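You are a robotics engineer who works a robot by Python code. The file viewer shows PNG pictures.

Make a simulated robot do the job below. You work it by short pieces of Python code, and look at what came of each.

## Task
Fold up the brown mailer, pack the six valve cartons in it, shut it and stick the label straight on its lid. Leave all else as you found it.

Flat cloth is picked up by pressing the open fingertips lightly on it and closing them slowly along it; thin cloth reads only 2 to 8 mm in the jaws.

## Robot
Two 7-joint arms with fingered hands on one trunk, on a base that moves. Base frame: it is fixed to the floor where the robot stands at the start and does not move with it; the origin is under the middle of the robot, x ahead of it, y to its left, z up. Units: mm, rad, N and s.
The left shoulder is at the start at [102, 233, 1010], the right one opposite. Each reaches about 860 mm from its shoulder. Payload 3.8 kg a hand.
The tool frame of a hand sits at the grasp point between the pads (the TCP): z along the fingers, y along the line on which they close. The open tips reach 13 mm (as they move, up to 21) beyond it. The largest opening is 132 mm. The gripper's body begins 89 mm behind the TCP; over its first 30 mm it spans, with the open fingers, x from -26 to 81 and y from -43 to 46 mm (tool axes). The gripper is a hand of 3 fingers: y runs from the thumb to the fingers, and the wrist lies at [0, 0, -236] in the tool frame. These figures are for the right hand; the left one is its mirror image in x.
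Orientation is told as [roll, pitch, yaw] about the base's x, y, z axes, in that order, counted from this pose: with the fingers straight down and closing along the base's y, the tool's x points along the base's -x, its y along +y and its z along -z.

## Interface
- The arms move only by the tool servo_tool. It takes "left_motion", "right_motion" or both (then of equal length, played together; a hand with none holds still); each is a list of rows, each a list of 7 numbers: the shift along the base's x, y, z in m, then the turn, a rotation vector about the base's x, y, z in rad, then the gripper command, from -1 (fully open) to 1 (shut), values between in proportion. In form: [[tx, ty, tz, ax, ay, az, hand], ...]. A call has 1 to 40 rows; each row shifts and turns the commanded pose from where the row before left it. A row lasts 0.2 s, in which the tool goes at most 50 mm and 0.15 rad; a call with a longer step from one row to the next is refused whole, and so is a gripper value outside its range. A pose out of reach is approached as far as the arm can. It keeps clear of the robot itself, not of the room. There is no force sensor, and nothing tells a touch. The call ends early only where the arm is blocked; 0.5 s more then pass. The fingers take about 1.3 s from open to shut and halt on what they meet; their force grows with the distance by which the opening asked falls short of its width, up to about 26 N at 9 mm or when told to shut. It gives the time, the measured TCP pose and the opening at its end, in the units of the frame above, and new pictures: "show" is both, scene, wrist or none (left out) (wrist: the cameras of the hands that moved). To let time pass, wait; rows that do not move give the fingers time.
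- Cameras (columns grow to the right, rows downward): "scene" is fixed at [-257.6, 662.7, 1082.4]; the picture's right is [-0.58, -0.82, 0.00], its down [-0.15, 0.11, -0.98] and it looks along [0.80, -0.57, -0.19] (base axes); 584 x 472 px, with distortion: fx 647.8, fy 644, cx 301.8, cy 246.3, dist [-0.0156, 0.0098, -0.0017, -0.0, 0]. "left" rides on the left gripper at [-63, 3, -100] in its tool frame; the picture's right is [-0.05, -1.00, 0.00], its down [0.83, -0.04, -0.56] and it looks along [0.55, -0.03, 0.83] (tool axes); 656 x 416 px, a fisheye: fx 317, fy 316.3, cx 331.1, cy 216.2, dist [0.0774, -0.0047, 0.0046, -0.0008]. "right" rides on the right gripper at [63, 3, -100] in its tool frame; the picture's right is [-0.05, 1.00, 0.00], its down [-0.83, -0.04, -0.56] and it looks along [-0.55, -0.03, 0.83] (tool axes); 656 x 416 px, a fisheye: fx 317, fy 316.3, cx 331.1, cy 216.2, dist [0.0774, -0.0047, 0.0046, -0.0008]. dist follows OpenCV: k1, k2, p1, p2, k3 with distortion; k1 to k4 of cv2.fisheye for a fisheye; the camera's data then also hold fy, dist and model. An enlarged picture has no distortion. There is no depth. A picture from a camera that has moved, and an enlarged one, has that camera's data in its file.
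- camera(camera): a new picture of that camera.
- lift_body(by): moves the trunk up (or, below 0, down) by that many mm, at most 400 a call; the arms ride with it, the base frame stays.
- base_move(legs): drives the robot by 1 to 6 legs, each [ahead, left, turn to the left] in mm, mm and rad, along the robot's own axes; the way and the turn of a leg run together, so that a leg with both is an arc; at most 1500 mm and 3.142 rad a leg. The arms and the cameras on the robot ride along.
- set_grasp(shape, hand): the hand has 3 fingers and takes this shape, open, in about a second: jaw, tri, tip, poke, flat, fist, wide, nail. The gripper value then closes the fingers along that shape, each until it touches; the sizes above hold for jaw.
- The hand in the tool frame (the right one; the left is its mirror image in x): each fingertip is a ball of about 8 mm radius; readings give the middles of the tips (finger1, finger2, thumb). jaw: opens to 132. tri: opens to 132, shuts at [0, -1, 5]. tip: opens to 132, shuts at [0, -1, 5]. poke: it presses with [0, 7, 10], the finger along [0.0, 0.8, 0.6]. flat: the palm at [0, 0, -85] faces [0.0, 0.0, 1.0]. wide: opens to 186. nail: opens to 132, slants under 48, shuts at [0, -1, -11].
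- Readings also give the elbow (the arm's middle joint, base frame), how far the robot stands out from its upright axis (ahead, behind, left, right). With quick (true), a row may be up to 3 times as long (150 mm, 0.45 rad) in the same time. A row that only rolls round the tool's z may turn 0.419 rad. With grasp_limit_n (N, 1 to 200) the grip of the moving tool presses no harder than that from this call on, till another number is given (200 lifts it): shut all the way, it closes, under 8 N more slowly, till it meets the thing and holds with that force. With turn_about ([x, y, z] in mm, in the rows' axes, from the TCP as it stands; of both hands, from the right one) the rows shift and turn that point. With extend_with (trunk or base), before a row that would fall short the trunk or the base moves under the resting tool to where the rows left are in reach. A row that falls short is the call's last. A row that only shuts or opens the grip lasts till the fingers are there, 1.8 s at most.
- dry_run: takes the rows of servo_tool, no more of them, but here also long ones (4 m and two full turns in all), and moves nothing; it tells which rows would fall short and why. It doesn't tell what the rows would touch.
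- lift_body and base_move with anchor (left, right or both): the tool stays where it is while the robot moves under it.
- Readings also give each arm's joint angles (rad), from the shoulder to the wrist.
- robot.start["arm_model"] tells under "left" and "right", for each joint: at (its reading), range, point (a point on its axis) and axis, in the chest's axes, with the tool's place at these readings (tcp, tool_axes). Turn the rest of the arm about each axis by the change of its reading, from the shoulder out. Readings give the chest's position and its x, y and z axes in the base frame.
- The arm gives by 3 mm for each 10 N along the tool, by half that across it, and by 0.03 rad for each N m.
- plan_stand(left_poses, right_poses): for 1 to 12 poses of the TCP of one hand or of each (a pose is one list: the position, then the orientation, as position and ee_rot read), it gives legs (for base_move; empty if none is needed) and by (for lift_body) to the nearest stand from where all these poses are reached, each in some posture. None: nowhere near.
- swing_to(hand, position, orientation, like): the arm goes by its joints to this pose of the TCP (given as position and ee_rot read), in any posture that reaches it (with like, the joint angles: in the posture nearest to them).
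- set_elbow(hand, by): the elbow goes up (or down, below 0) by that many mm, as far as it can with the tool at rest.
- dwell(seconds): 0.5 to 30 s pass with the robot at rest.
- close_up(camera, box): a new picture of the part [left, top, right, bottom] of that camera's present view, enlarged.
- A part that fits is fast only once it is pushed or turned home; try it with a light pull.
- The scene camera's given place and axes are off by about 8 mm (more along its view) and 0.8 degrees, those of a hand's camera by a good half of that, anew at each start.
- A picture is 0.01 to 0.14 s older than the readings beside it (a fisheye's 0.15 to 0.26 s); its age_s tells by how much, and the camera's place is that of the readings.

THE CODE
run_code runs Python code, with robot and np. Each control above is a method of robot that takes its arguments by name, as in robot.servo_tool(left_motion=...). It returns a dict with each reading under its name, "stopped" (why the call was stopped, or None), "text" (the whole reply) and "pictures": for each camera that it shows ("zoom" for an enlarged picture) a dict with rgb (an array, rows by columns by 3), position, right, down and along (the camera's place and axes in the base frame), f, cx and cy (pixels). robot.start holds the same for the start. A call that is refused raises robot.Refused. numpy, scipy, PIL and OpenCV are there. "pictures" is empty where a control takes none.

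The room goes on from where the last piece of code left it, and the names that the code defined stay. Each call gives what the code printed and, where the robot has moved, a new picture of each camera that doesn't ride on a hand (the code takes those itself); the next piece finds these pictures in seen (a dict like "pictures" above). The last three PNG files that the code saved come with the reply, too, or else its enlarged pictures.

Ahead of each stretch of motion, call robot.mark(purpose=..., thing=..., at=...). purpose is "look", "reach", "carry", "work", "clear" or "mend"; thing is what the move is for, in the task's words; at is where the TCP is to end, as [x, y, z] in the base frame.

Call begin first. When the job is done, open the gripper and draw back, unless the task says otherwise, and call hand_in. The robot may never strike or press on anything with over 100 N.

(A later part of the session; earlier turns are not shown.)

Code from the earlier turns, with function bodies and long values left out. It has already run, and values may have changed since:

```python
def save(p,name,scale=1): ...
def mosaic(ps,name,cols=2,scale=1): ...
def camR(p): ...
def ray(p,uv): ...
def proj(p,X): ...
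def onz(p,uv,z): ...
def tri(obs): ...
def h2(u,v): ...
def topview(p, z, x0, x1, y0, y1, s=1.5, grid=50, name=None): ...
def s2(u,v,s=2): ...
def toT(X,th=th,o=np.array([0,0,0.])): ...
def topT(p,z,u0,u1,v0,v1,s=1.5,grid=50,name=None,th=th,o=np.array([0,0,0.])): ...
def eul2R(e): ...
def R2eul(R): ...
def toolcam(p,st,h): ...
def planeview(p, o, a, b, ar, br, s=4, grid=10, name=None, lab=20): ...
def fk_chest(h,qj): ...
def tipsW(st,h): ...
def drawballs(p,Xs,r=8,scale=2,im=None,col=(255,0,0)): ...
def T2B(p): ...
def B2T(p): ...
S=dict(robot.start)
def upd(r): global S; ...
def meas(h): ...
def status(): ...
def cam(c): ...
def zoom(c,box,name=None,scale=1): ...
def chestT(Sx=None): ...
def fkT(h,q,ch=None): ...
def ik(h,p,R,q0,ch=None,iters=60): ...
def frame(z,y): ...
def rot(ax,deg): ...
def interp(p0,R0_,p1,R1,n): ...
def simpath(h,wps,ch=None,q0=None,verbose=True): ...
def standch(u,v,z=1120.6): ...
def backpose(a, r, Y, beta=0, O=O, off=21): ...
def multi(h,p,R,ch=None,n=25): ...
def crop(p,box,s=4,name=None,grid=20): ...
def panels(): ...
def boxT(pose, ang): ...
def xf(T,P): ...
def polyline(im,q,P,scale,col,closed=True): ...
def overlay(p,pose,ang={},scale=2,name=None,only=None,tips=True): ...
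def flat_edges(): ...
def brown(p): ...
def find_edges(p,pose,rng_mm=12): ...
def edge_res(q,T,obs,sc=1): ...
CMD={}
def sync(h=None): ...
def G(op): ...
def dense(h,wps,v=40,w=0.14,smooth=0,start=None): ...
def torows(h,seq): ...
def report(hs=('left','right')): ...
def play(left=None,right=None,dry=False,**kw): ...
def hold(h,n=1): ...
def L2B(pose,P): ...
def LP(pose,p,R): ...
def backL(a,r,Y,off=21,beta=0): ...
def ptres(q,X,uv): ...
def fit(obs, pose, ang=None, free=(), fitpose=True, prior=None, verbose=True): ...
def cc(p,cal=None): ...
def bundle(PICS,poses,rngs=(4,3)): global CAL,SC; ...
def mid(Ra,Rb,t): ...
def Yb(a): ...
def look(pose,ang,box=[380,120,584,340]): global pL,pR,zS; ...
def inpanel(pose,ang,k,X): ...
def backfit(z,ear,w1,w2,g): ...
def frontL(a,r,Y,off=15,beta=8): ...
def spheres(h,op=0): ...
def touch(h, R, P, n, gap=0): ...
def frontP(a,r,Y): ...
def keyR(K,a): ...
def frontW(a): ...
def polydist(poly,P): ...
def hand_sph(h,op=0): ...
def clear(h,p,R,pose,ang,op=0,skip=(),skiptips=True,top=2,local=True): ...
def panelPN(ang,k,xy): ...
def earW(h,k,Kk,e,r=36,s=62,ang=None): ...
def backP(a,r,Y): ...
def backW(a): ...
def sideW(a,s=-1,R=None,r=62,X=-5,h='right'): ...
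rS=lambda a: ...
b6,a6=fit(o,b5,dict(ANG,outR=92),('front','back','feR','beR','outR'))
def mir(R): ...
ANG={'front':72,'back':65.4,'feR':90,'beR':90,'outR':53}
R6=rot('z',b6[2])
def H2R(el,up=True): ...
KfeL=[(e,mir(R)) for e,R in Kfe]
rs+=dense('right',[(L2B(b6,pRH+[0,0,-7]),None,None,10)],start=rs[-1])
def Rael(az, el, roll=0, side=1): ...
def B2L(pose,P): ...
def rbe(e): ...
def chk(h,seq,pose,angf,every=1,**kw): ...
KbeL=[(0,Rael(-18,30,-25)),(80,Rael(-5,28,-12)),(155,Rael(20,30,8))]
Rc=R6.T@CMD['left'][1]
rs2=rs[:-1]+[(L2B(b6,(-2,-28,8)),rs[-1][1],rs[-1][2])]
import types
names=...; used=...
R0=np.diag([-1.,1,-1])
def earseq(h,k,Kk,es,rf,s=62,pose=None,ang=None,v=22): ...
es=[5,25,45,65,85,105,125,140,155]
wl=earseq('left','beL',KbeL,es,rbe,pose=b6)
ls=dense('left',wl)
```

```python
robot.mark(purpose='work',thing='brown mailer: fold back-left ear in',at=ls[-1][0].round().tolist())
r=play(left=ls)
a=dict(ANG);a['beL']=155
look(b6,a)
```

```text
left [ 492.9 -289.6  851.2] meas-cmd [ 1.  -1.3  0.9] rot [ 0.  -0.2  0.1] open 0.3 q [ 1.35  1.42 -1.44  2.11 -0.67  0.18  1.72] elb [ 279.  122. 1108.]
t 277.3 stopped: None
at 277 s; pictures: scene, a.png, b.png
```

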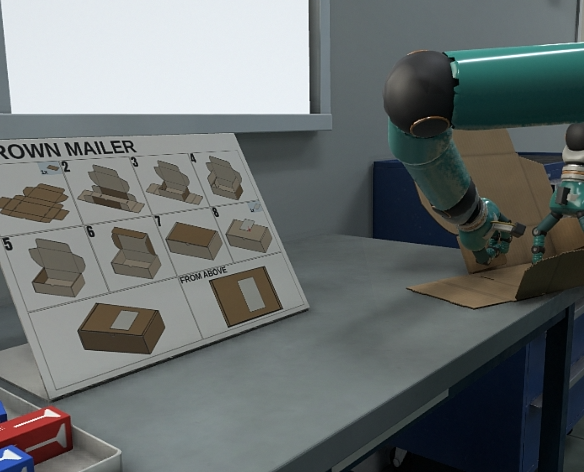

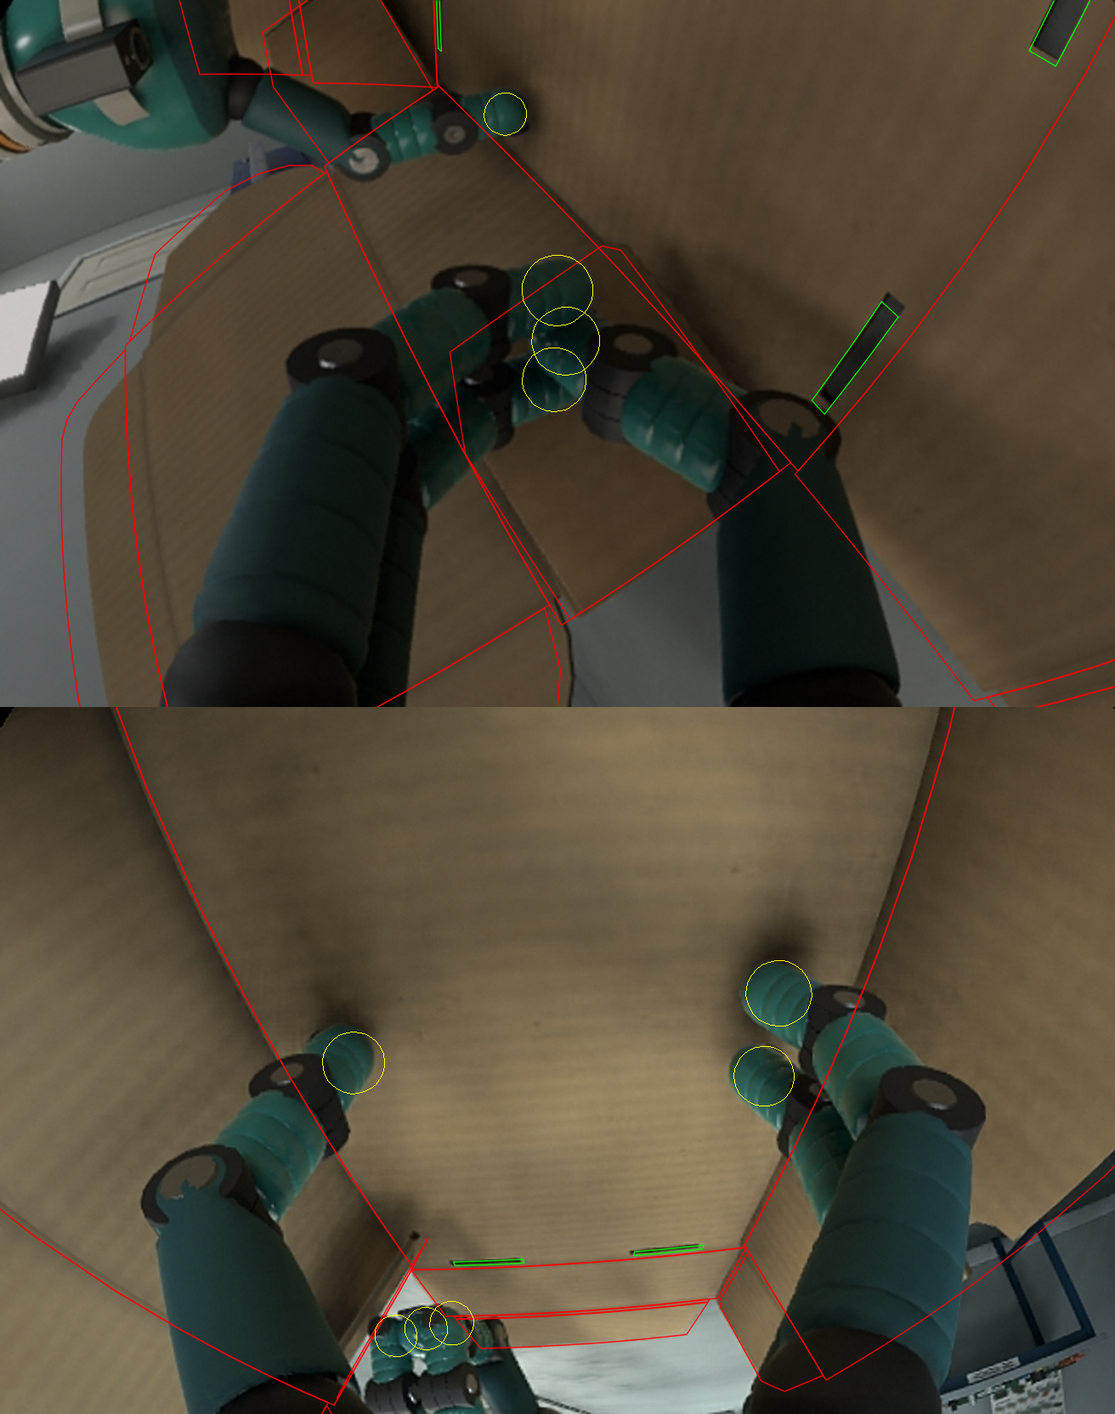

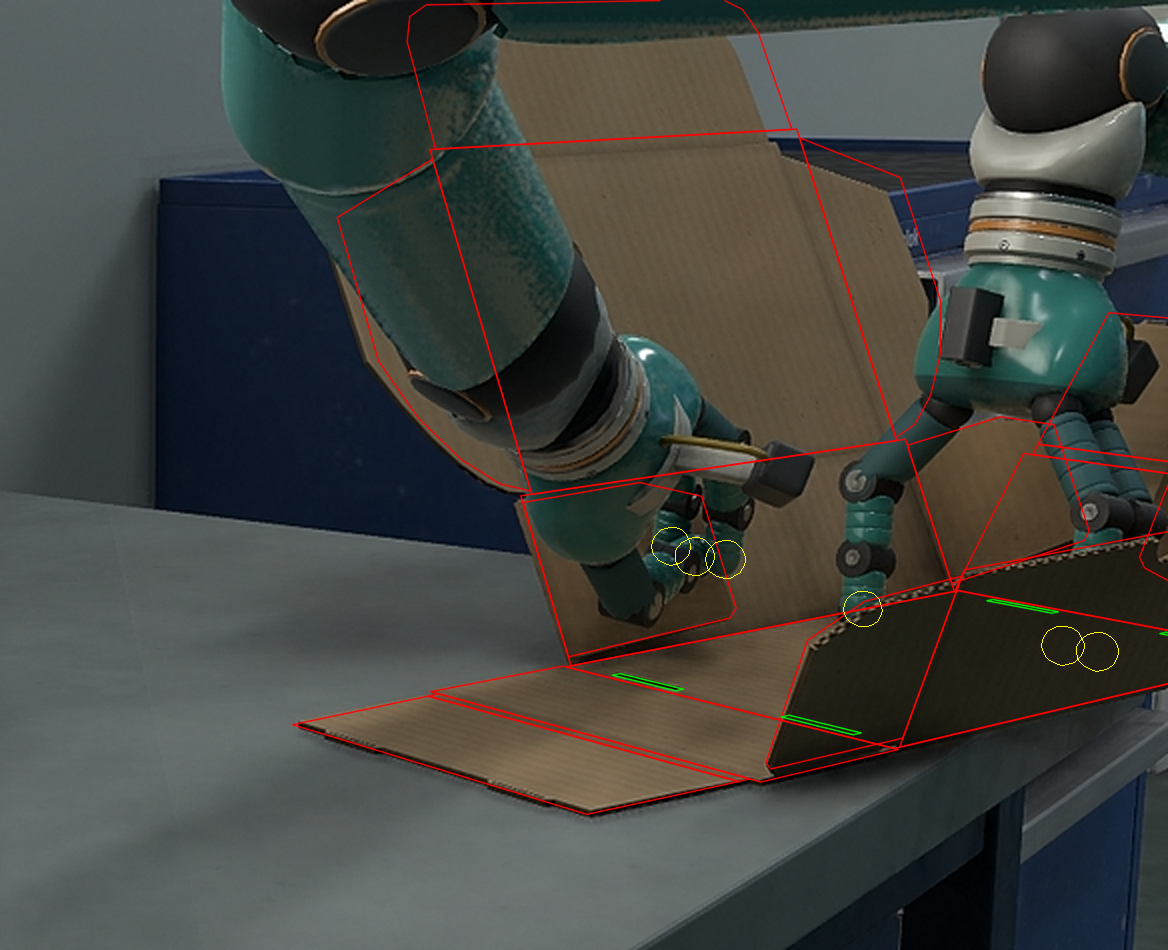

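```python
robot.mark(purpose='work',thing='brown mailer: hold the ear crease so it sets',at=CMD['left'][0].round().tolist())
upd(robot.dwell(seconds=12))
KfeL2=[(0,Rael(18,30,22)),(80,Rael(5,28,10)),(155,Rael(-20,30,-5))]
def rfe(e): return np.interp(e,[0,60,120,155],[46,40,33,31])
A1=dict(ANG);A1['beL']=86
for Kk in (KfeL,KfeL2):
  for e in (-14,0,30,60,90,120,140,156):
    a=dict(A1);a['feL']=e
    p,R=earW('left','feL',Kk,e,r=rfe(e),ang=A1)
    a['feL']=max(e,0)
    print(e,p.round(),clear('left',p,R,b6,a,skiptips=('feL',),top=3))
```

```text
-14 [-131.  186.   33.] [(9, 'table', 'pipT'), (14, 'feL', 'dip2'), (43, 'outL', 'tip2')]
0 [-117.  193.   38.] [(2, 'feL', 'dip2'), (11, 'table', 'pipT'), (38, 'outL', 'tip2')]
30 [-82. 194.  46.] [(3, 'feL', 'dip2'), (20, 'table', 'pipT'), (21, 'inL', 'pipT')]
60 [-51. 174.  53.] [(5, 'feL', 'dip2'), (25, 'inL', 'pipT'), (28, 'table', 'pipT')]
90 [-35. 142.  55.] [(8, 'feL', 'dip1'), (27, 'outL', 'pipT'), (29, 'topL', 'pipT')]
120 [-35. 113.  51.] [(11, 'feL', 'dip1'), (23, 'outL', 'pipT'), (26, 'table', 'pipT')]
140 [-42.  94.  47.] [(11, 'feL', 'dip1'), (20, 'outL', 'pipT'), (23, 'table', 'pipT')]
156 [-52.  81.  43.] [(11, 'feL', 'dip1'), (18, 'base', 'pipT'), (18, 'outL', 'pipT')]
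-14 [-130.  187.   34.] [(13, 'feL', 'dip2'), (15, 'table', 'pipT'), (43, 'outL', 'tip2')]
0 [-117.  193.   38.] [(2, 'feL', 'dip2'), (19, 'table', 'pipT'), (38, 'inL', 'pipT')]
30 [-82. 195.  46.] [(3, 'feL', 'dip2'), (23, 'inL', 'pipT'), (26, 'table', 'pipT')]
60 [-51. 175.  53.] [(5, 'feL', 'dip2'), (28, 'inL', 'pipT'), (31, 'table', 'pipT')]
90 [-35. 141.  55.] [(7, 'feL', 'dip2'), (29, 'outL', 'pipT'), (30, 'topL', 'pipT')]
120 [-35. 112.  51.] [(9, 'feL', 'dip1'), (26, 'outL', 'pipT'), (29, 'table', 'pipT')]
140 [-42.  94.  47.] [(11, 'feL', 'dip1'), (23, 'outL', 'pipT'), (26, 'base', 'dipT+')]
156 [-52.  82.  43.] [(11, 'feL', 'dip1'), (18, 'outL', 'pipT'), (19, 'base', 'pipT')]
at 289 s; pictures: scene
```

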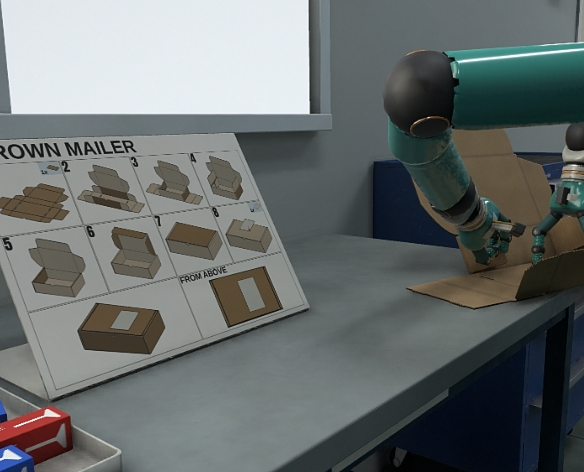

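```python
pf,Rf_=earW('left','feL',KfeL2,-14,r=46,ang=A1)
Rc=R6.T@CMD['left'][1]
wl=[(*LP(b6,(43,107,56),Rc),1.0,30),(*LP(b6,(38,142,60),Rc),1.0),(*LP(b6,(5,200,64),mid(Rc,Rf_,.3)),1.0),
    (*LP(b6,(-70,243,58),mid(Rc,Rf_,.7)),1.0),(*LP(b6,pf+[0,40,7],Rf_),1.0),(*LP(b6,pf,Rf_),1.0,25)]
l1=dense('left',wl,smooth=1)
chk('left',l1,b6,A1,skiptips=False)
es=[5,25,45,65,85,105,125,141,156]
wl2=earseq('left','feL',KfeL2,es,rfe,pose=b6,ang=A1)
l2=dense('left',wl2,start=l1[-1])
q=simpath('left',wl+wl2[::2])
r=play(left=l1+l2,dry=True)
```

```text
0 [50. 94. 52.] [(-7, 'beL', 'dipT+'), (27, 'outL', 'pipT')]
1 [ 44. 113.  56.] [(-9, 'beL', 'dipT'), (32, 'outL', 'pipT')]
2 [ 35. 140.  60.] [(-7, 'beL', 'tip1'), (35, 'outL', 'pipT')]
3 [ 21. 171.  62.] [(23, 'beL', 'tip1'), (38, 'inL', 'pipT')]
4 [  3. 196.  63.] [(39, 'inL', 'pipT'), (42, 'table', 'pipT')]
5 [-20. 214.  62.] [(38, 'inL', 'pipT'), (41, 'table', 'pipT')]
6 [-45. 229.  60.] [(37, 'inL', 'pipT'), (39, 'feL', 'tip1')]
7 [-71. 237.  56.] [(23, 'feL', 'tip1'), (34, 'inL', 'pipT')]
8 [-100.  235.   49.] [(17, 'feL', 'tip1'), (30, 'table', 'pipT')]
9 [-123.  224.   42.] [(10, 'feL', 'tip2'), (23, 'table', 'pipT')]
10 [-130.  207.   37.] [(12, 'feL', 'tip2'), (18, 'table', 'pipT')]
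11 [-130.  187.   34.] [(13, 'feL', 'tip2'), (15, 'table', 'pipT')]
[ 479. -263.  859.] q [ 1.23  1.51 -1.33  2.14 -0.6   0.25  1.64] err 0 elb [ 250.  138. 1116.] wr [417. -67. 977.]
[ 475. -227.  863.] q [ 1.07  1.59 -1.17  2.11 -0.49  0.36  1.5 ] err 0 elb [ 222.  150. 1121.] wr [414. -32. 981.]
[ 445. -168.  867.] q [ 0.76  1.75 -0.94  2.1  -0.22  0.51  1.11] err 0 elb [ 175.  162. 1150.] wr [386.  28. 985.]
[ 372. -122.  861.] q [ 0.47  1.97 -0.92  2.17  0.21  0.64  0.45] err 0 elb [ 145.  154. 1212.] wr [316.  75. 979.]
[ 311. -135.  844.] q [ 0.41  2.02 -1.05  2.31  0.38  0.6   0.04] err 0 elb [ 141.  150. 1223.] wr [257.  62. 962.]
[ 309. -175.  837.] q [ 0.4   1.93 -1.    2.39  0.38  0.42  0.05] err 0 elb [ 143.  159. 1197.] wr [255.  22. 955.]
[ 328. -168.  843.] q [ 0.41  1.93 -0.94  2.34  0.26  0.46  0.23] err 0 elb [ 145.  158. 1197.] wr [277.  30. 961.]
[ 374. -177.  853.] q [ 0.57  1.79 -0.86  2.19 -0.18  0.58  0.85] err 0 elb [ 159.  164. 1158.] wr [345.  27. 968.]
[ 401. -218.  858.] q [ 0.81  1.61 -0.93  2.11 -0.48  0.67  1.27] err 0 elb [ 196.  159. 1111.] wr [399. -10. 970.]
[ 400. -259.  853.] q [ 1.03  1.43 -1.05  2.02 -0.66  0.83  1.54] err 0 elb [ 246.  137. 1080.] wr [444. -59. 971.]
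[ 383. -284.  846.] q [ 1.13  1.32 -1.13  1.98 -0.72  0.94  1.64] err 0 elb [ 276.  118. 1064.] wr [461. -95. 964.]
25 rows; dry: every row is in reach
left fingertips at the last pose, as now bent (base frame): [[371.0, -283.0, 846.0], [393.0, -292.0, 844.0], [383.0, -284.0, 845.0]]
at 289 s; pictures: scene
```

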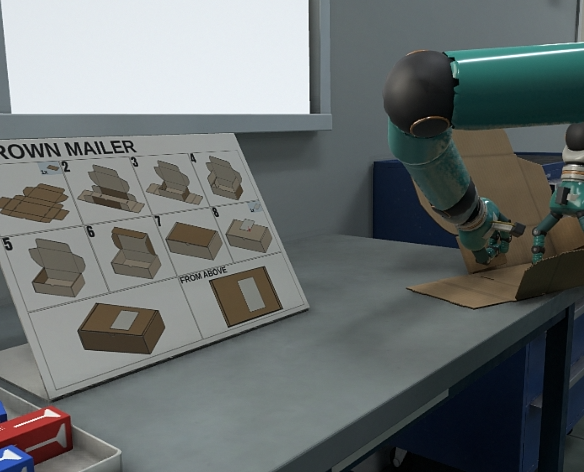

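```python
wl[3]=(*LP(b6,(-78,248,58),mid(Rc,Rf_,.7)),1.0); wl[4]=(*LP(b6,pf+[-5,42,7],Rf_),1.0)
l1=dense('left',wl,smooth=1); l2=dense('left',wl2,start=l1[-1])
robot.mark(purpose='reach',thing='brown mailer: front-left ear',at=l1[-1][0].round().tolist())
r=play(left=l1)
pLa=cam('left')
robot.mark(purpose='work',thing='brown mailer: fold front-left ear in',at=l2[-1][0].round().tolist())
if not r['stopped']: r=play(left=l2)
a=dict(A1);a['feL']=156
look(b6,a)
overlay(pLa,b6,A1,name='c.png');
```

```text
left [ 310.  -176.6  836.4] meas-cmd [ 0.9 -1.4 -0.8] rot [-0.1 -0.2  0.2] open 0.3 q [ 0.48  1.93 -1.08  2.4   0.38  0.41  0.04] elb [ 144.  161. 1197.]
t 292.1 stopped: None
left [ 384.8 -284.1  846. ] meas-cmd [ 2.3 -0.4 -0.2] rot [ 0.  -0.2  0.1] open 0.3 q [ 1.21  1.33 -1.25  1.97 -0.66  0.89  1.58] elb [ 286.  116. 1078.]
t 295.1 stopped: None
at 295 s; pictures: scene, a.png, b.png, c.png
```

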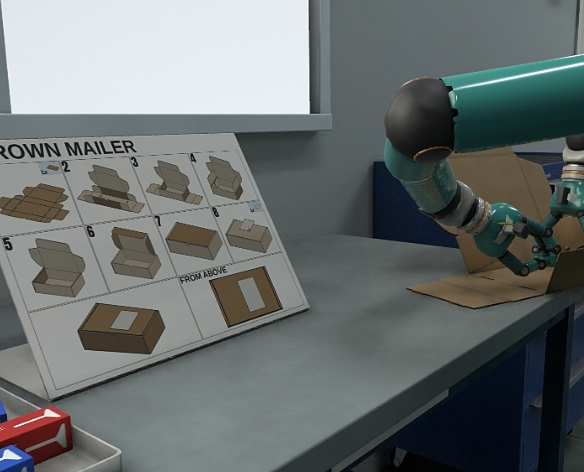

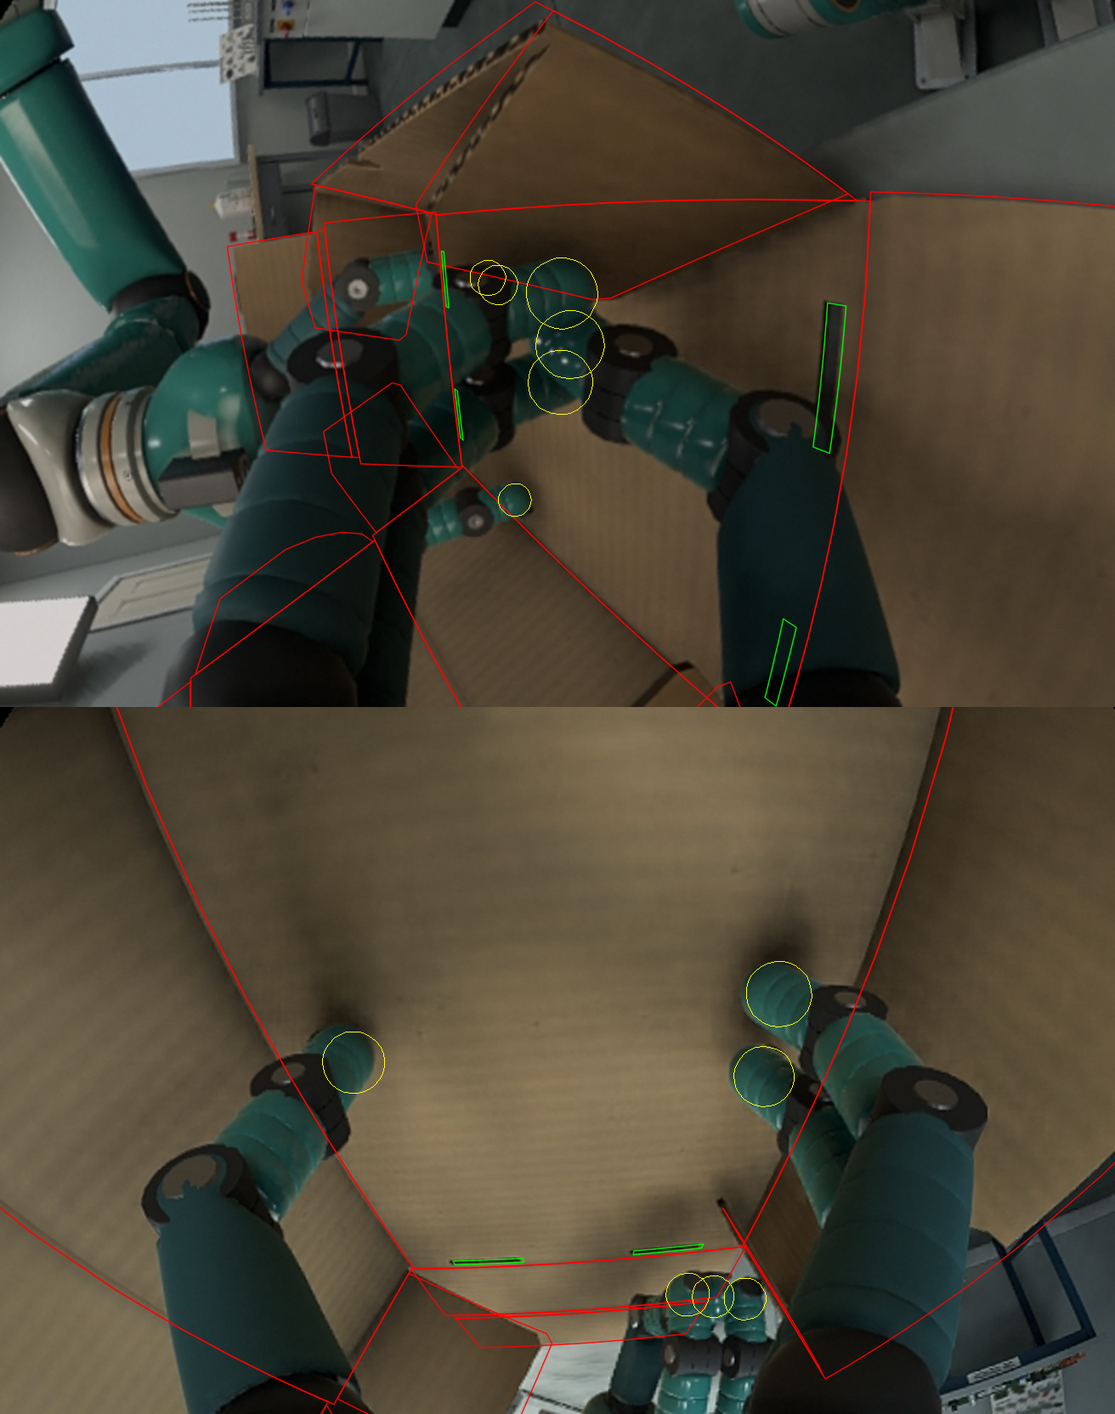

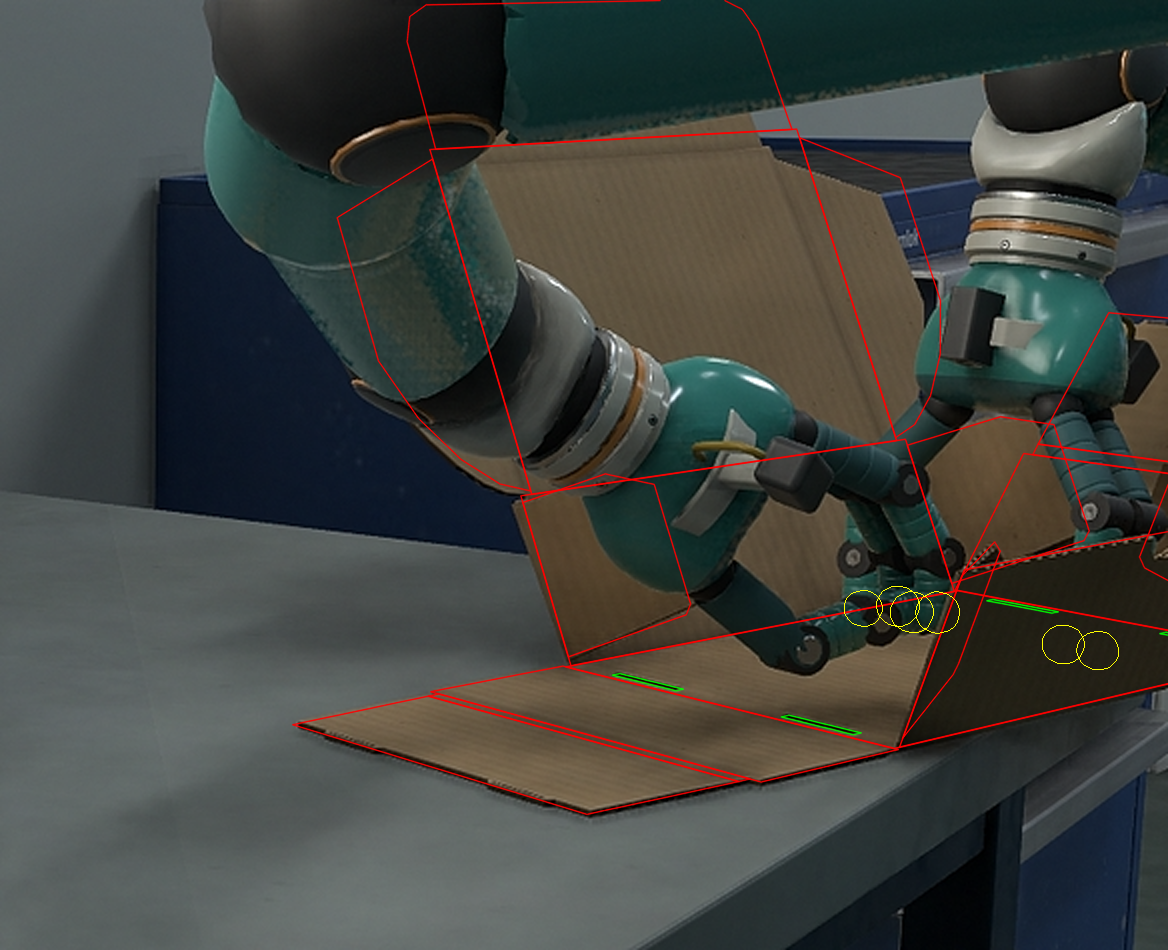

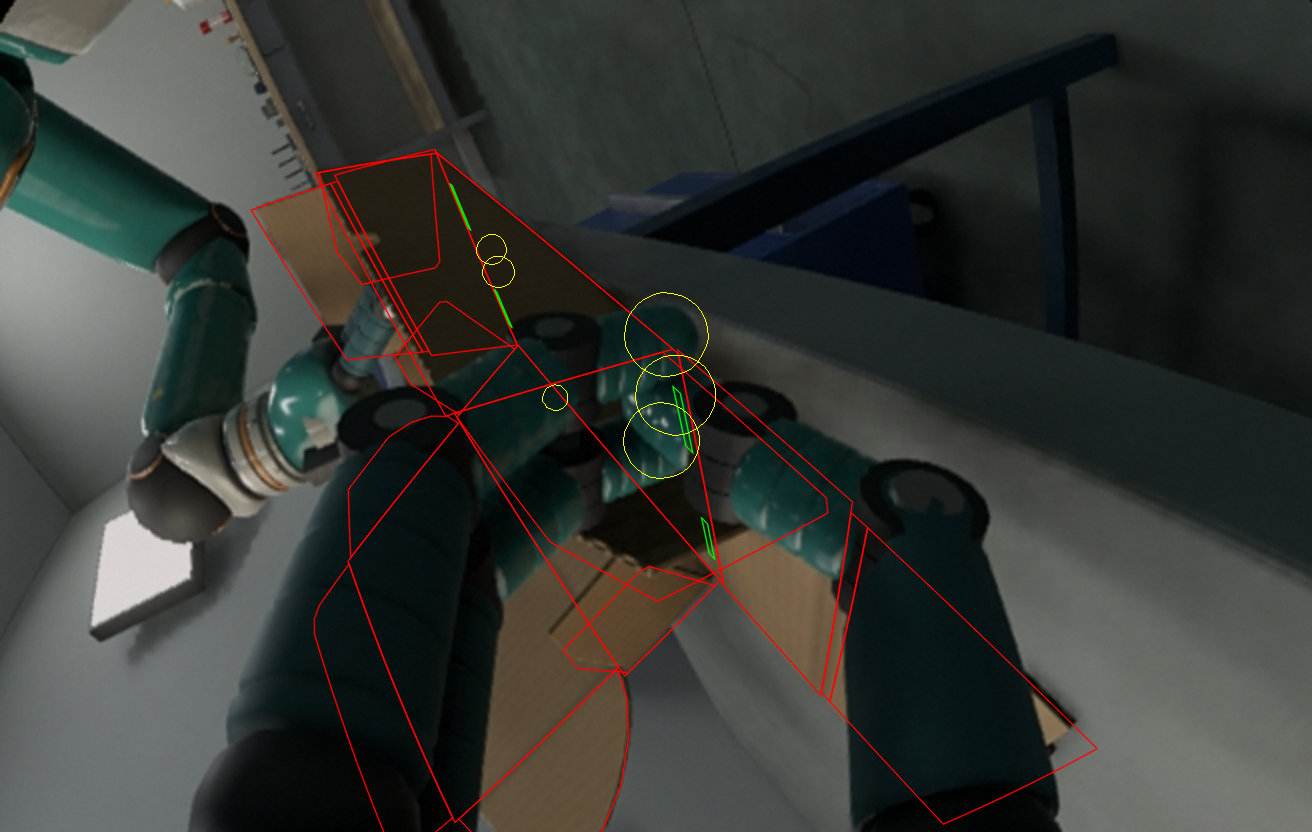

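```python
robot.mark(purpose='work',thing='brown mailer: hold the ear crease so it sets',at=CMD['left'][0].round().tolist())
upd(robot.dwell(seconds=12))
Rc=R6.T@CMD['left'][1]
for el in (10,15,20):
    print('el',el)
    Rs=Rael(0,el,-90);Ry=Rael(-8,el,-90)
    wl=[LP(b6,(-35,112,51),Rc),LP(b6,(-33,145,56),Rc),LP(b6,(0,190,60),mid(Rc,Ry,.5)),LP(b6,(22,165,42),Ry),LP(b6,(20,120,34),Ry),LP(b6,(0,108,34),Rs)]
    q=simpath('left',wl)
    r=play(left=dense('left',wl),dry=True)
print(Ry.round(2))
```

```text
el 10
[ 401. -254.  854.] q [ 1.2   1.37 -1.22  1.89 -0.61  1.    1.52] err 0 elb [ 277.  121. 1088.] wr [480. -65. 972.]
[ 404. -221.  859.] q [ 1.18  1.42 -1.2   1.85 -0.57  1.08  1.45] err 0 elb [ 263.  130. 1098.] wr [483. -32. 977.]
[ 439. -178.  863.] q [ 1.22  1.37 -1.34  1.53 -0.27  1.33  1.92] err 0 elb [ 277.  121. 1088.] wr [518.  33. 935.]
[ 460. -204.  845.] q [ 1.3   1.31 -1.59  1.5   0.04  1.21  2.44] err 0 elb [ 293.  109. 1082.] wr [503.  25. 886.]
[ 456. -249.  837.] q [ 1.34  1.25 -1.64  1.57  0.08  1.08  2.42] err 0 elb [ 308.   97. 1077.] wr [499. -20. 878.]
[ 436. -260.  837.] q [ 1.28  1.34 -1.64  1.78  0.2   0.87  2.3 ] err 0 elb [ 284.  116. 1085.] wr [446. -27. 878.]
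17 rows; dry: every row is in reach
left fingertips at the last pose, as now bent (base frame): [[436.0, -266.0, 849.0], [436.0, -262.0, 826.0], [434.0, -262.0, 838.0]]
el 15
[ 401. -254.  854.] q [ 1.2   1.37 -1.22  1.89 -0.61  1.    1.52] err 0 elb [ 277.  121. 1088.] wr [480. -65. 972.]
[ 404. -221.  859.] q [ 1.18  1.42 -1.2   1.85 -0.57  1.08  1.45] err 0 elb [ 263.  130. 1098.] wr [483. -32. 977.]
[ 439. -178.  863.] q [ 1.23  1.4  -1.34  1.57 -0.3   1.28  1.95] err 0 elb [ 273.  124. 1095.] wr [514.  31. 945.]
[ 460. -204.  845.] q [ 1.35  1.35 -1.61  1.56 -0.01  1.13  2.49] err 0 elb [ 291.  113. 1097.] wr [502.  21. 907.]
[ 456. -249.  837.] q [ 1.4   1.29 -1.68  1.63  0.03  1.01  2.47] err 0 elb [ 308.  100. 1094.] wr [498. -24. 899.]
[ 436. -260.  837.] q [ 1.35  1.38 -1.69  1.84  0.15  0.79  2.36] err 0 elb [ 285.  117. 1102.] wr [446. -32. 899.]
17 rows; dry: every row is in reach
left fingertips at the last pose, as now bent (base frame): [[436.0, -267.0, 849.0], [436.0, -261.0, 826.0], [434.0, -262.0, 838.0]]
el 20
[ 401. -254.  854.] q [ 1.2   1.37 -1.22  1.89 -0.61  1.    1.52] err 0 elb [ 277.  121. 1088.] wr [480. -65. 972.]
[ 404. -221.  859.] q [ 1.18  1.42 -1.2   1.85 -0.57  1.08  1.45] err 0 elb [ 263.  130. 1098.] wr [483. -32. 977.]
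[ 439. -178.  863.] q [ 1.24  1.42 -1.34  1.62 -0.32  1.23  1.98] err 0 elb [ 269.  128. 1103.] wr [509.  29. 955.]
[ 460. -204.  845.] q [ 1.41  1.38 -1.64  1.62 -0.08  1.06  2.55] err 0 elb [ 290.  115. 1112.] wr [501.  15. 926.]
[ 456. -249.  837.] q [ 1.47  1.32 -1.72  1.69 -0.03  0.93  2.53] err 0 elb [ 309.  101. 1110.] wr [497. -30. 918.]
[ 436. -260.  837.] q [ 1.44  1.4  -1.75  1.89  0.09  0.71  2.43] err 0 elb [ 287.  117. 1119.] wr [446. -38. 918.]
17 rows; dry: every row is in reach
left fingertips at the last pose, as now bent (base frame): [[436.0, -268.0, 848.0], [436.0, -259.0, 826.0], [434.0, -262.0, 838.0]]
[[ 0.05  0.99 -0.13]
 [ 0.34 -0.14 -0.93]
 [-0.94  0.   -0.34]]
at 307 s; pictures: scene
```

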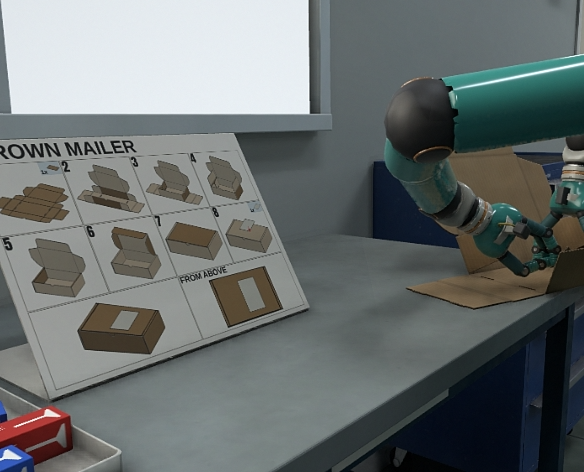

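```python
Rs=Rael(0,12,-90);Ry=Rael(-8,12,-90)
A2=dict(ANG);A2.update(back=62,front=73,beL=90,feL=88)
wl=[(*LP(b6,(-35,112,52),Rc),1.0,30),(*LP(b6,(-31,150,57),mid(Rc,Ry,.1)),1.0),(*LP(b6,(-5,180,57),mid(Rc,Ry,.5)),1.0),(*LP(b6,(22,174,38),Ry),1.0)]
l1=dense('left',wl,smooth=1)
chk('left',l1,b6,A2,skiptips=False)
robot.mark(purpose='reach',thing='brown mailer: front and back walls, to hold them upright',at=l1[-1][0].round().tolist())
r=play(left=l1)
if not r['stopped']:
    r=upd(robot.set_grasp(shape='wide',hand='left'));print(r['text'])
    CMD['left']=(CMD['left'][0],CMD['left'][1],-1.0)
    report()
    look(b6,A2)
```

```text
0 [-44.  97.  47.] [(-9, 'feL', 'dipT+'), (23, 'outL', 'pipT')]
1 [-37. 113.  51.] [(-7, 'feL', 'dipT'), (27, 'outL', 'pipT')]
2 [-33. 131.  54.] [(-8, 'feL', 'tipT'), (29, 'outL', 'pipT')]
3 [-30. 147.  56.] [(-1, 'feL', 'tip2'), (31, 'beL', 'tip2')]
4 [-26. 156.  57.] [(9, 'feL', 'tip2'), (31, 'beL', 'tip2')]
5 [-21. 162.  57.] [(16, 'feL', 'tip2'), (31, 'beL', 'tip2')]
6 [-15. 168.  57.] [(24, 'feL', 'tip2'), (32, 'beL', 'tip2')]
7 [-10. 174.  57.] [(29, 'feL', 'tip1'), (33, 'inL', 'pipT')]
8 [ -5. 178.  56.] [(33, 'feL', 'tip1'), (34, 'inL', 'pipT')]
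9 [ -0. 179.  54.] [(34, 'inL', 'pipT'), (35, 'feL', 'tip1')]
10 [  4. 178.  51.] [(33, 'inL', 'pipT'), (33, 'outL', 'tip2')]
11 [  9. 177.  48.] [(29, 'outL', 'tip2'), (32, 'table', 'tip2')]
12 [ 13. 176.  44.] [(26, 'outL', 'tip2'), (29, 'table', 'tip2')]
13 [ 17. 175.  41.] [(22, 'outL', 'tip2'), (25, 'table', 'tip2')]
14 [ 22. 174.  38.] [(18, 'outL', 'tip2'), (21, 'table', 'tip2')]
left [ 461.3 -196.3  841. ] meas-cmd [ 0.6 -1.6 -0.3] rot [ 0.3 -0.1 -0.2] open 0.3 q [ 1.19  1.32 -1.42  1.49 -0.08  1.21  2.54] elb [ 281.  116. 1070.]
t 311.3 stopped: None
t: 312.2
left_position: [461.2, -196.4, 841.0]
left_ee_rot: [0.004, -1.358, -1.766]
left_opening: 147.5
left_shape: wide
left_fingertips: [[-11.6, 97.5, -8.9], [11.9, 98.0, -8.0], [-0.4, -95.8, -10.2]]
left_joint angles: [1.194, 1.319, -1.415, 1.494, -0.082, 1.21, 2.539]
left_elbow: [280.6, 115.8, 1069.9]
right_position: [430.6, -395.0, 818.6]
right_ee_rot: [0.028, -0.247, 1.522]
right_opening: 90.4
right_shape: jaw
right_fingertips: [[12.2, 53.3, 5.2], [-11.9, 53.0, 5.3], [0.1, -53.8, 5.1]]
right_joint angles: [1.372, 0.724, -1.045, 2.037, -1.871, 1.489, 1.56]
right_elbow: [387.0, -746.7, 1006.7]
trunk travel left (down, up): [-418.0, 63.0]
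robot x, y, heading: [42.4, -392.7, 0.004]
stands out: [528.0, 280.0, 576.0, 420.0]
chest position: [67.4, -391.8, 1125.2]
chest axes: [[0.9363, 0.0038, -0.3512], [-0.004, 1.0, 0.0001], [0.3512, 0.0014, 0.9363]]
left [ 461.2 -196.4  841. ] meas-cmd [ 0.5 -1.7 -0.3] rot [ 0.2 -0.1 -0.3] open 147.5 q [ 1.19  1.32 -1.42  1.49 -0.08  1.21  2.54] elb [ 281.  116. 1070.]
right [ 430.6 -395.   818.6] meas-cmd [3.1 0.4 7.3] rot [0.2 0.1 0.2] open 90.4 q [ 1.37  0.72 -1.04  2.04 -1.87  1.49  1.56] elb [ 387. -747. 1007.]
t 312.2 stopped: None
at 312 s; pictures: scene, a.png, b.png
```

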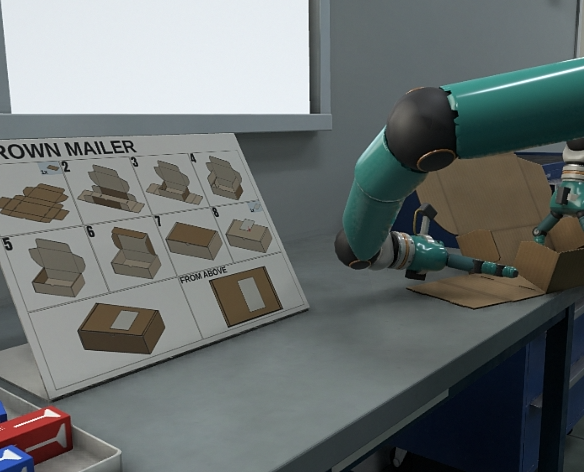

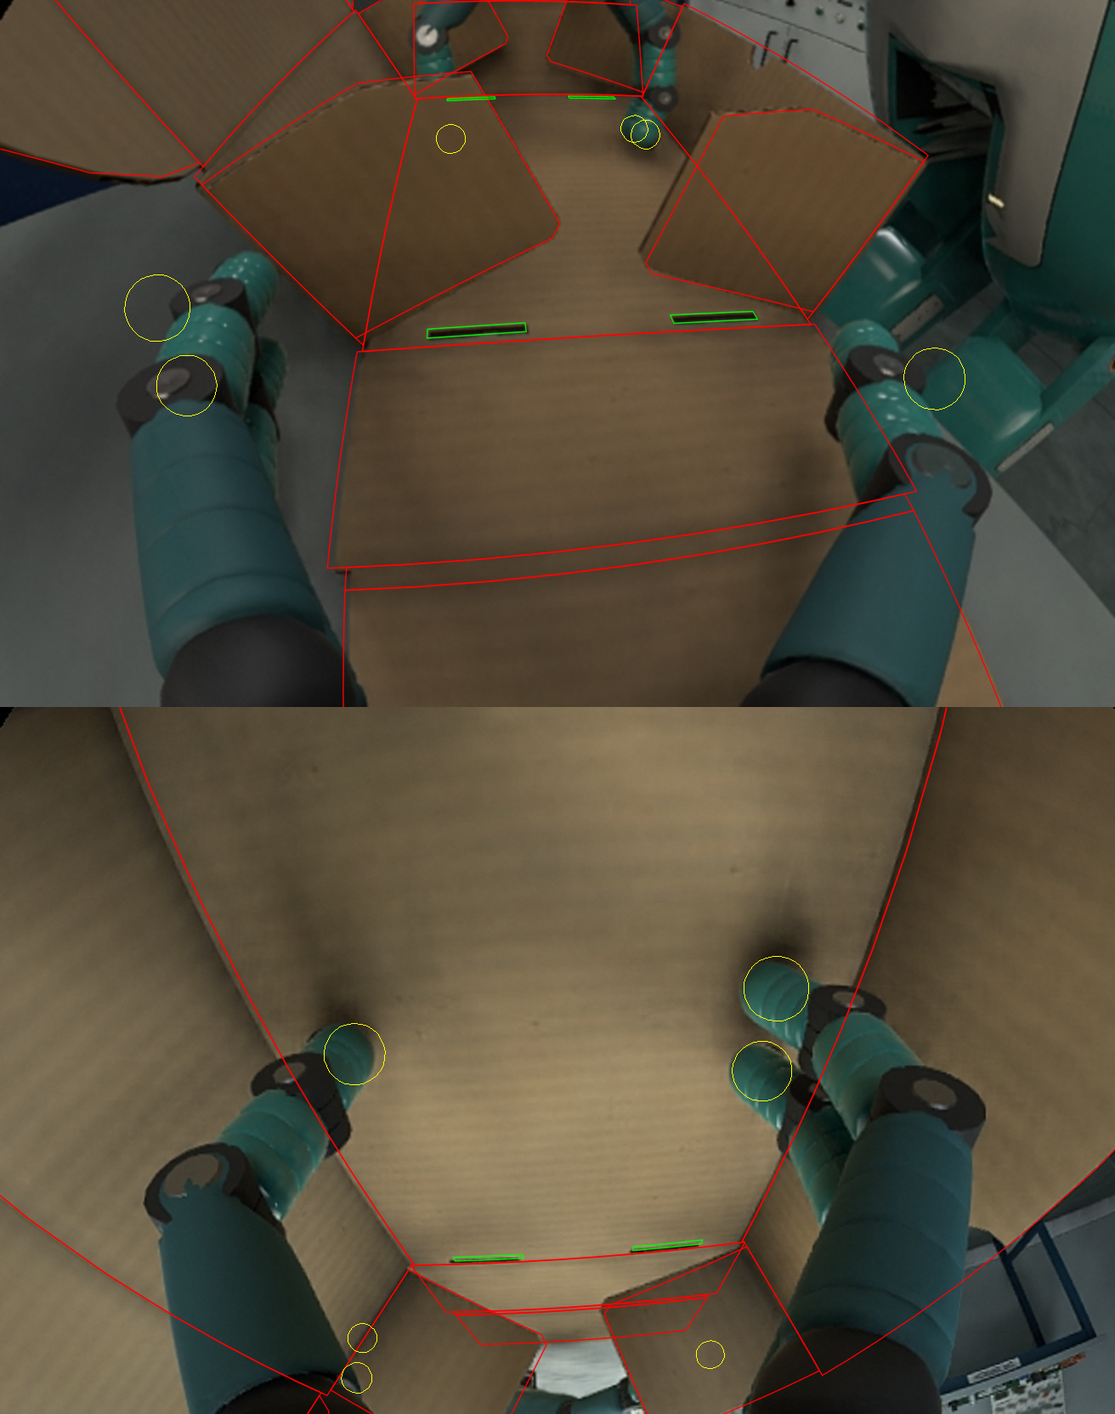

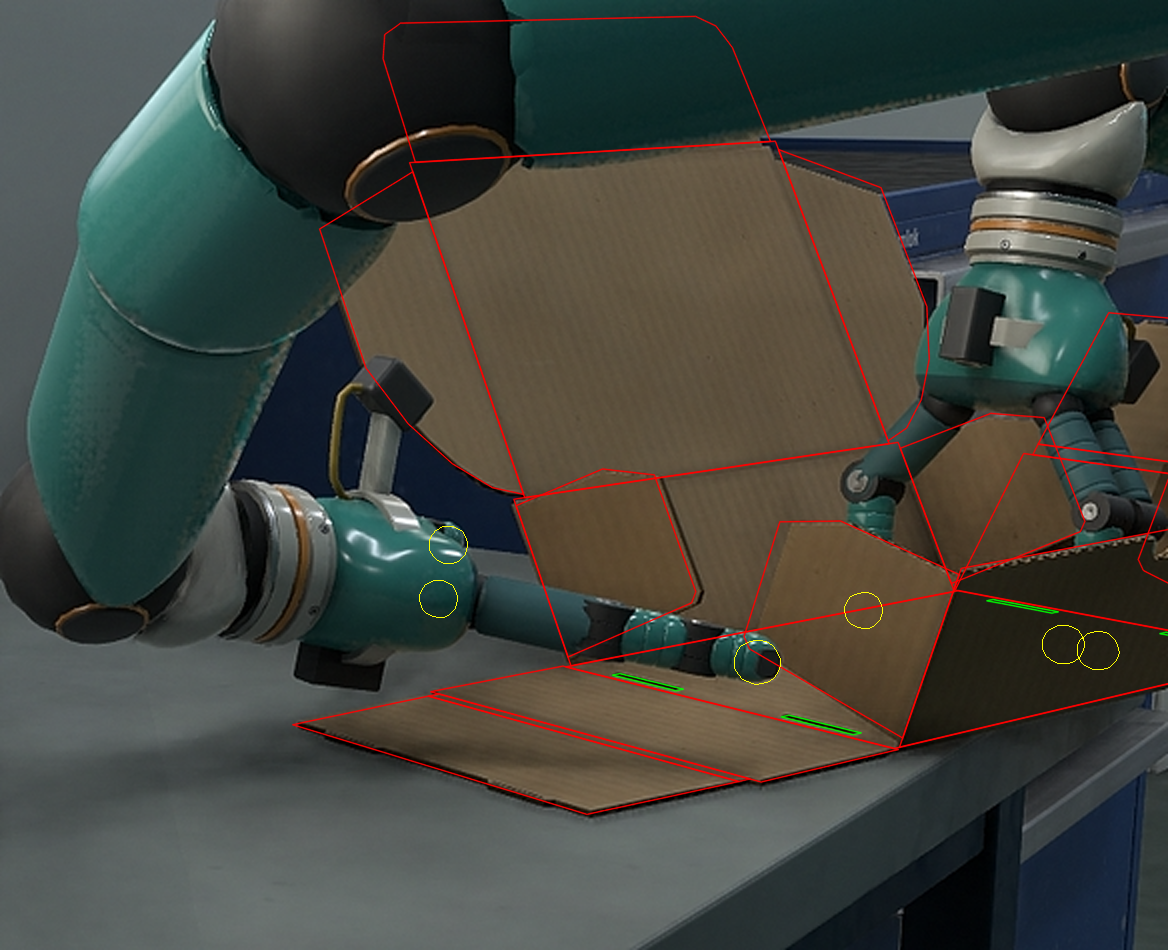

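```python
r=robot.camera(camera='left');print([k for k in r.keys()]);print(r['text'][:600])
try: upd(r)
except Exception as e: print(e)
pL=cam('left');overlay(pL,b6,A2,name='a.png')
zS=zoom('scene',[400,200,560,320]);overlay(zS,b6,A2,name='b.png');
```

```text
['stopped', 'text', 'taken', 'pictures']
taken
at 312 s; pictures: a.png, b.png
```

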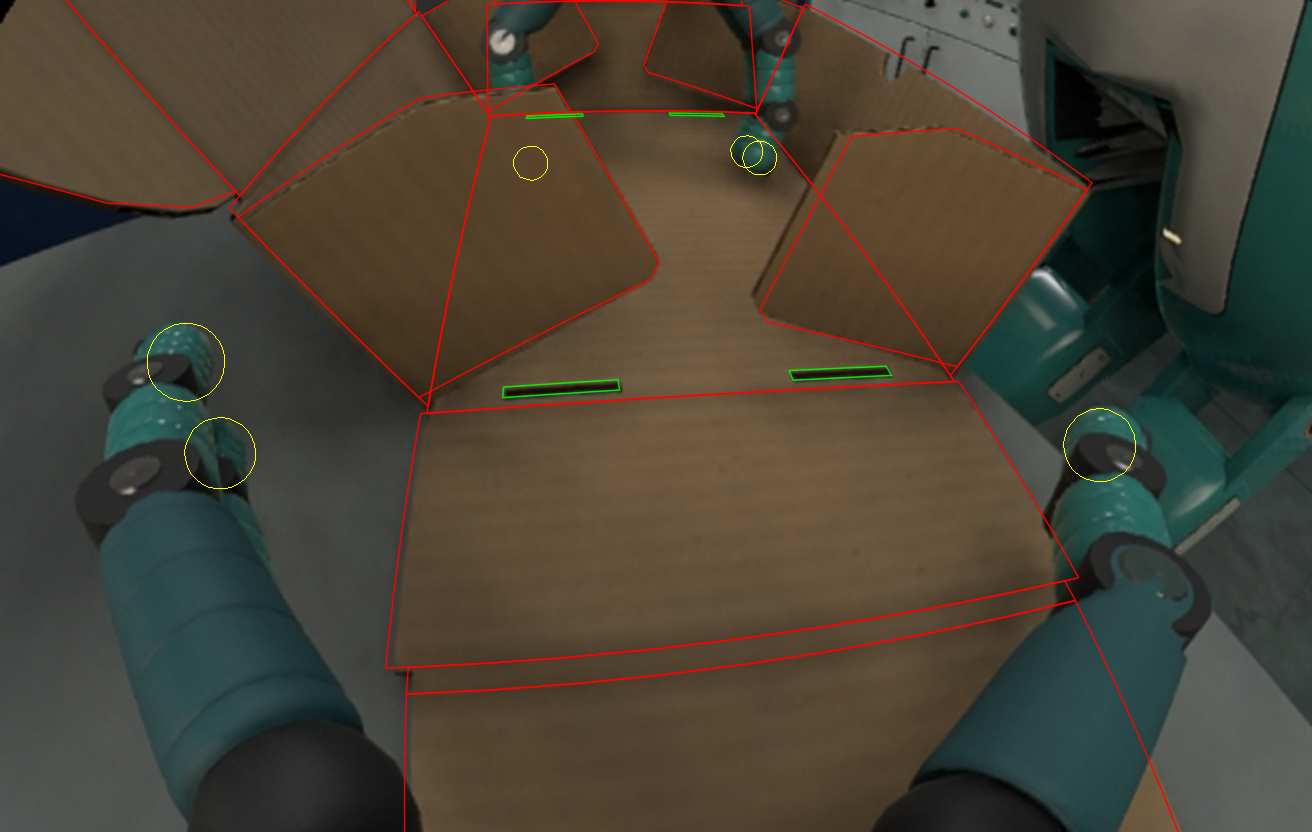

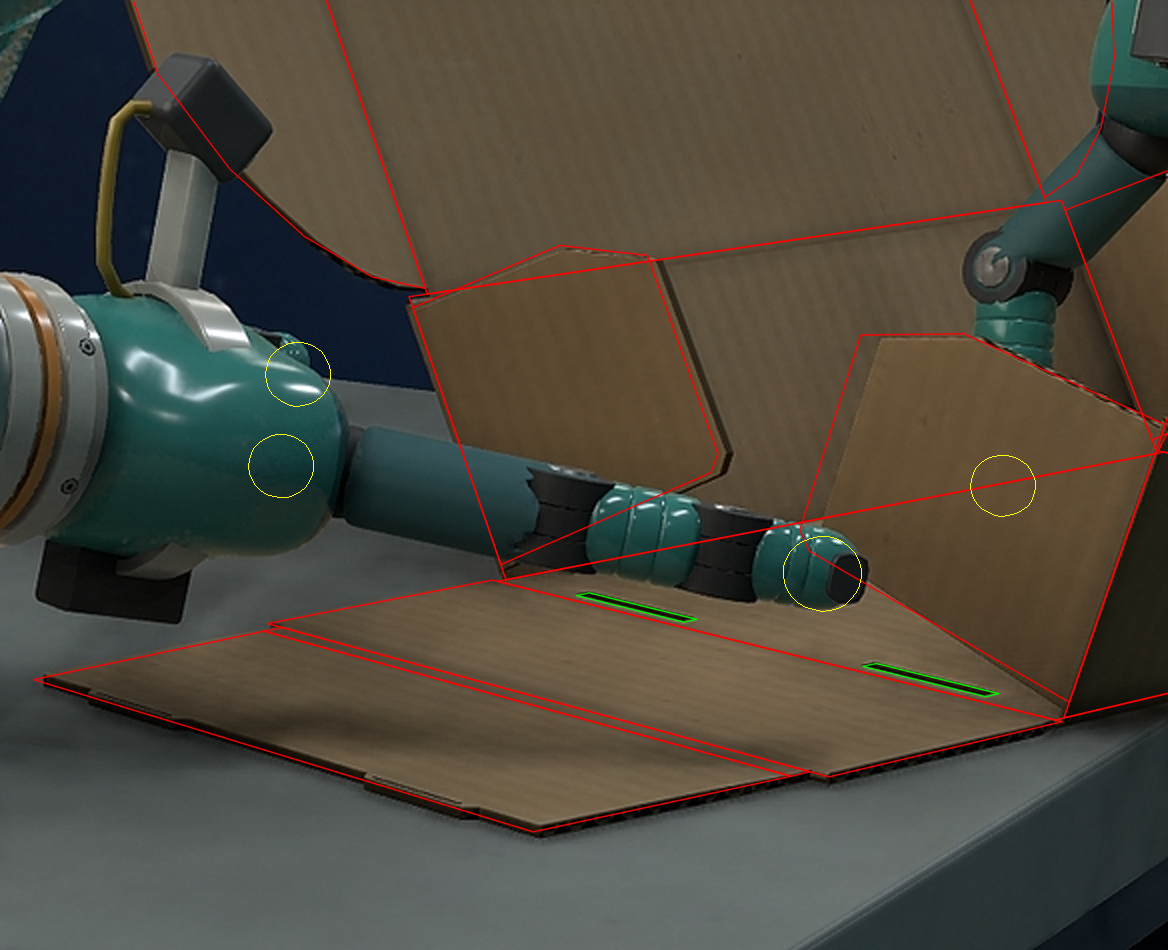

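```python
pc,Rc=meas('left');q=cc(pL)
def toolpt(q,uv,xt,pc,Rc):
    d=ray(q,np.array(uv,float))[0]@Rc;o=(q['position']-pc)@Rc
    t=(xt-o[0])/d[0];return o+t*d
for n,uv,xt in (('dip1',(138,375),-20),('pip1',(135,473),-21),('dipT',(1122,457),-8.5),('pipT',(1152,570),-10),('tip1',(178,358),-12),('tipT',(1112,442),0)):
    print(n,toolpt(q,np.array(uv)/2,xt,pc,Rc).round(1))
```

```text
dip1 [-20.   89.9 -29.4]
pip1 [-21.   68.2 -56.1]
dipT [ -8.5 -86.5 -26.4]
pipT [-10.  -70.1 -57.1]
tip1 [-12.   99.8  -8.2]
tipT [   0.  -101.3   -8.4]
at 312 s; pictures: none, as the robot has not moved
```

```python
def vpose(F,az,el=10,ro=-90):
    R=Rael(az,el,ro);return np.array(F,float)-R@np.array([0,100,-9.]),R
def vtips(p,R): return (np.array([[-12,100,-9],[12,100,-9],[0,-101,-9.]])@R.T+p).round(1)
for nm,a in (('A',((129,118,36),-8,10,-90)),('B',((96.5,118,38),-8,10,-86)),('B2',((98,118,38),-3.5,10,-86)),('C',((101,118,36),0,10,-90))):
    p,R=vpose(*a);print(nm,p.round(1),vtips(p,R).tolist())
```

```text
A [ 28.7 123.1  34.4] [[128.7, 115.9, 47.8], [129.3, 120.1, 24.2], [-70.0, 146.0, 36.0]]
B [ -3.4 124.3  29.6] [[95.4, 116.1, 49.8], [97.6, 119.9, 26.2], [-101.7, 148.3, 24.2]]
B2 [ -2.  116.5  29.6] [[97.0, 116.0, 49.8], [99.0, 120.0, 26.2], [-102.0, 132.7, 24.2]]
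C [  1.  109.1  34.4] [[101.0, 115.9, 47.8], [101.0, 120.1, 24.2], [-100.0, 118.0, 36.0]]
at 312 s; pictures: none, as the robot has not moved
```

```python
wl=[(*LP(b6,*vpose((133,140,36),-8,10.5,-90)),-1.0,25),(*LP(b6,*vpose((131,118,36),-8,10,-90)),-1.0,14),(*LP(b6,*vpose((97,118,38),-8,10,-86)),-1.0,9)]
l1=dense('left',wl)
robot.mark(purpose='work',thing='brown mailer: push the back wall upright',at=l1[-1][0].round().tolist())
r=play(left=l1)
print(S['left_fingertips'],[B2L(b6,t).round(1) for t in tipsW(S,'left')])
a=dict(A2);a.update(back=90,feL=93)
look(b6,a)
```

```text
left [ 435.4 -245.5  833.6] meas-cmd [ 1.8 -2.3  0.7] rot [ 0.3  0.1 -0.1] open 185.4 q [ 1.17  1.31 -1.42  1.66 -0.06  1.05  2.44] elb [ 282.  112. 1059.]
t 314.6 stopped: None
[[-12.3, 101.0, -11.8], [12.0, 101.9, -12.5], [-0.2, -101.8, -16.4]] [array([ 99.1, 116.1,  51.2]), array([102.3, 120.6,  27.5]), array([-99.1, 153.7,  26.6])]
at 315 s; pictures: scene, a.png, b.png
```

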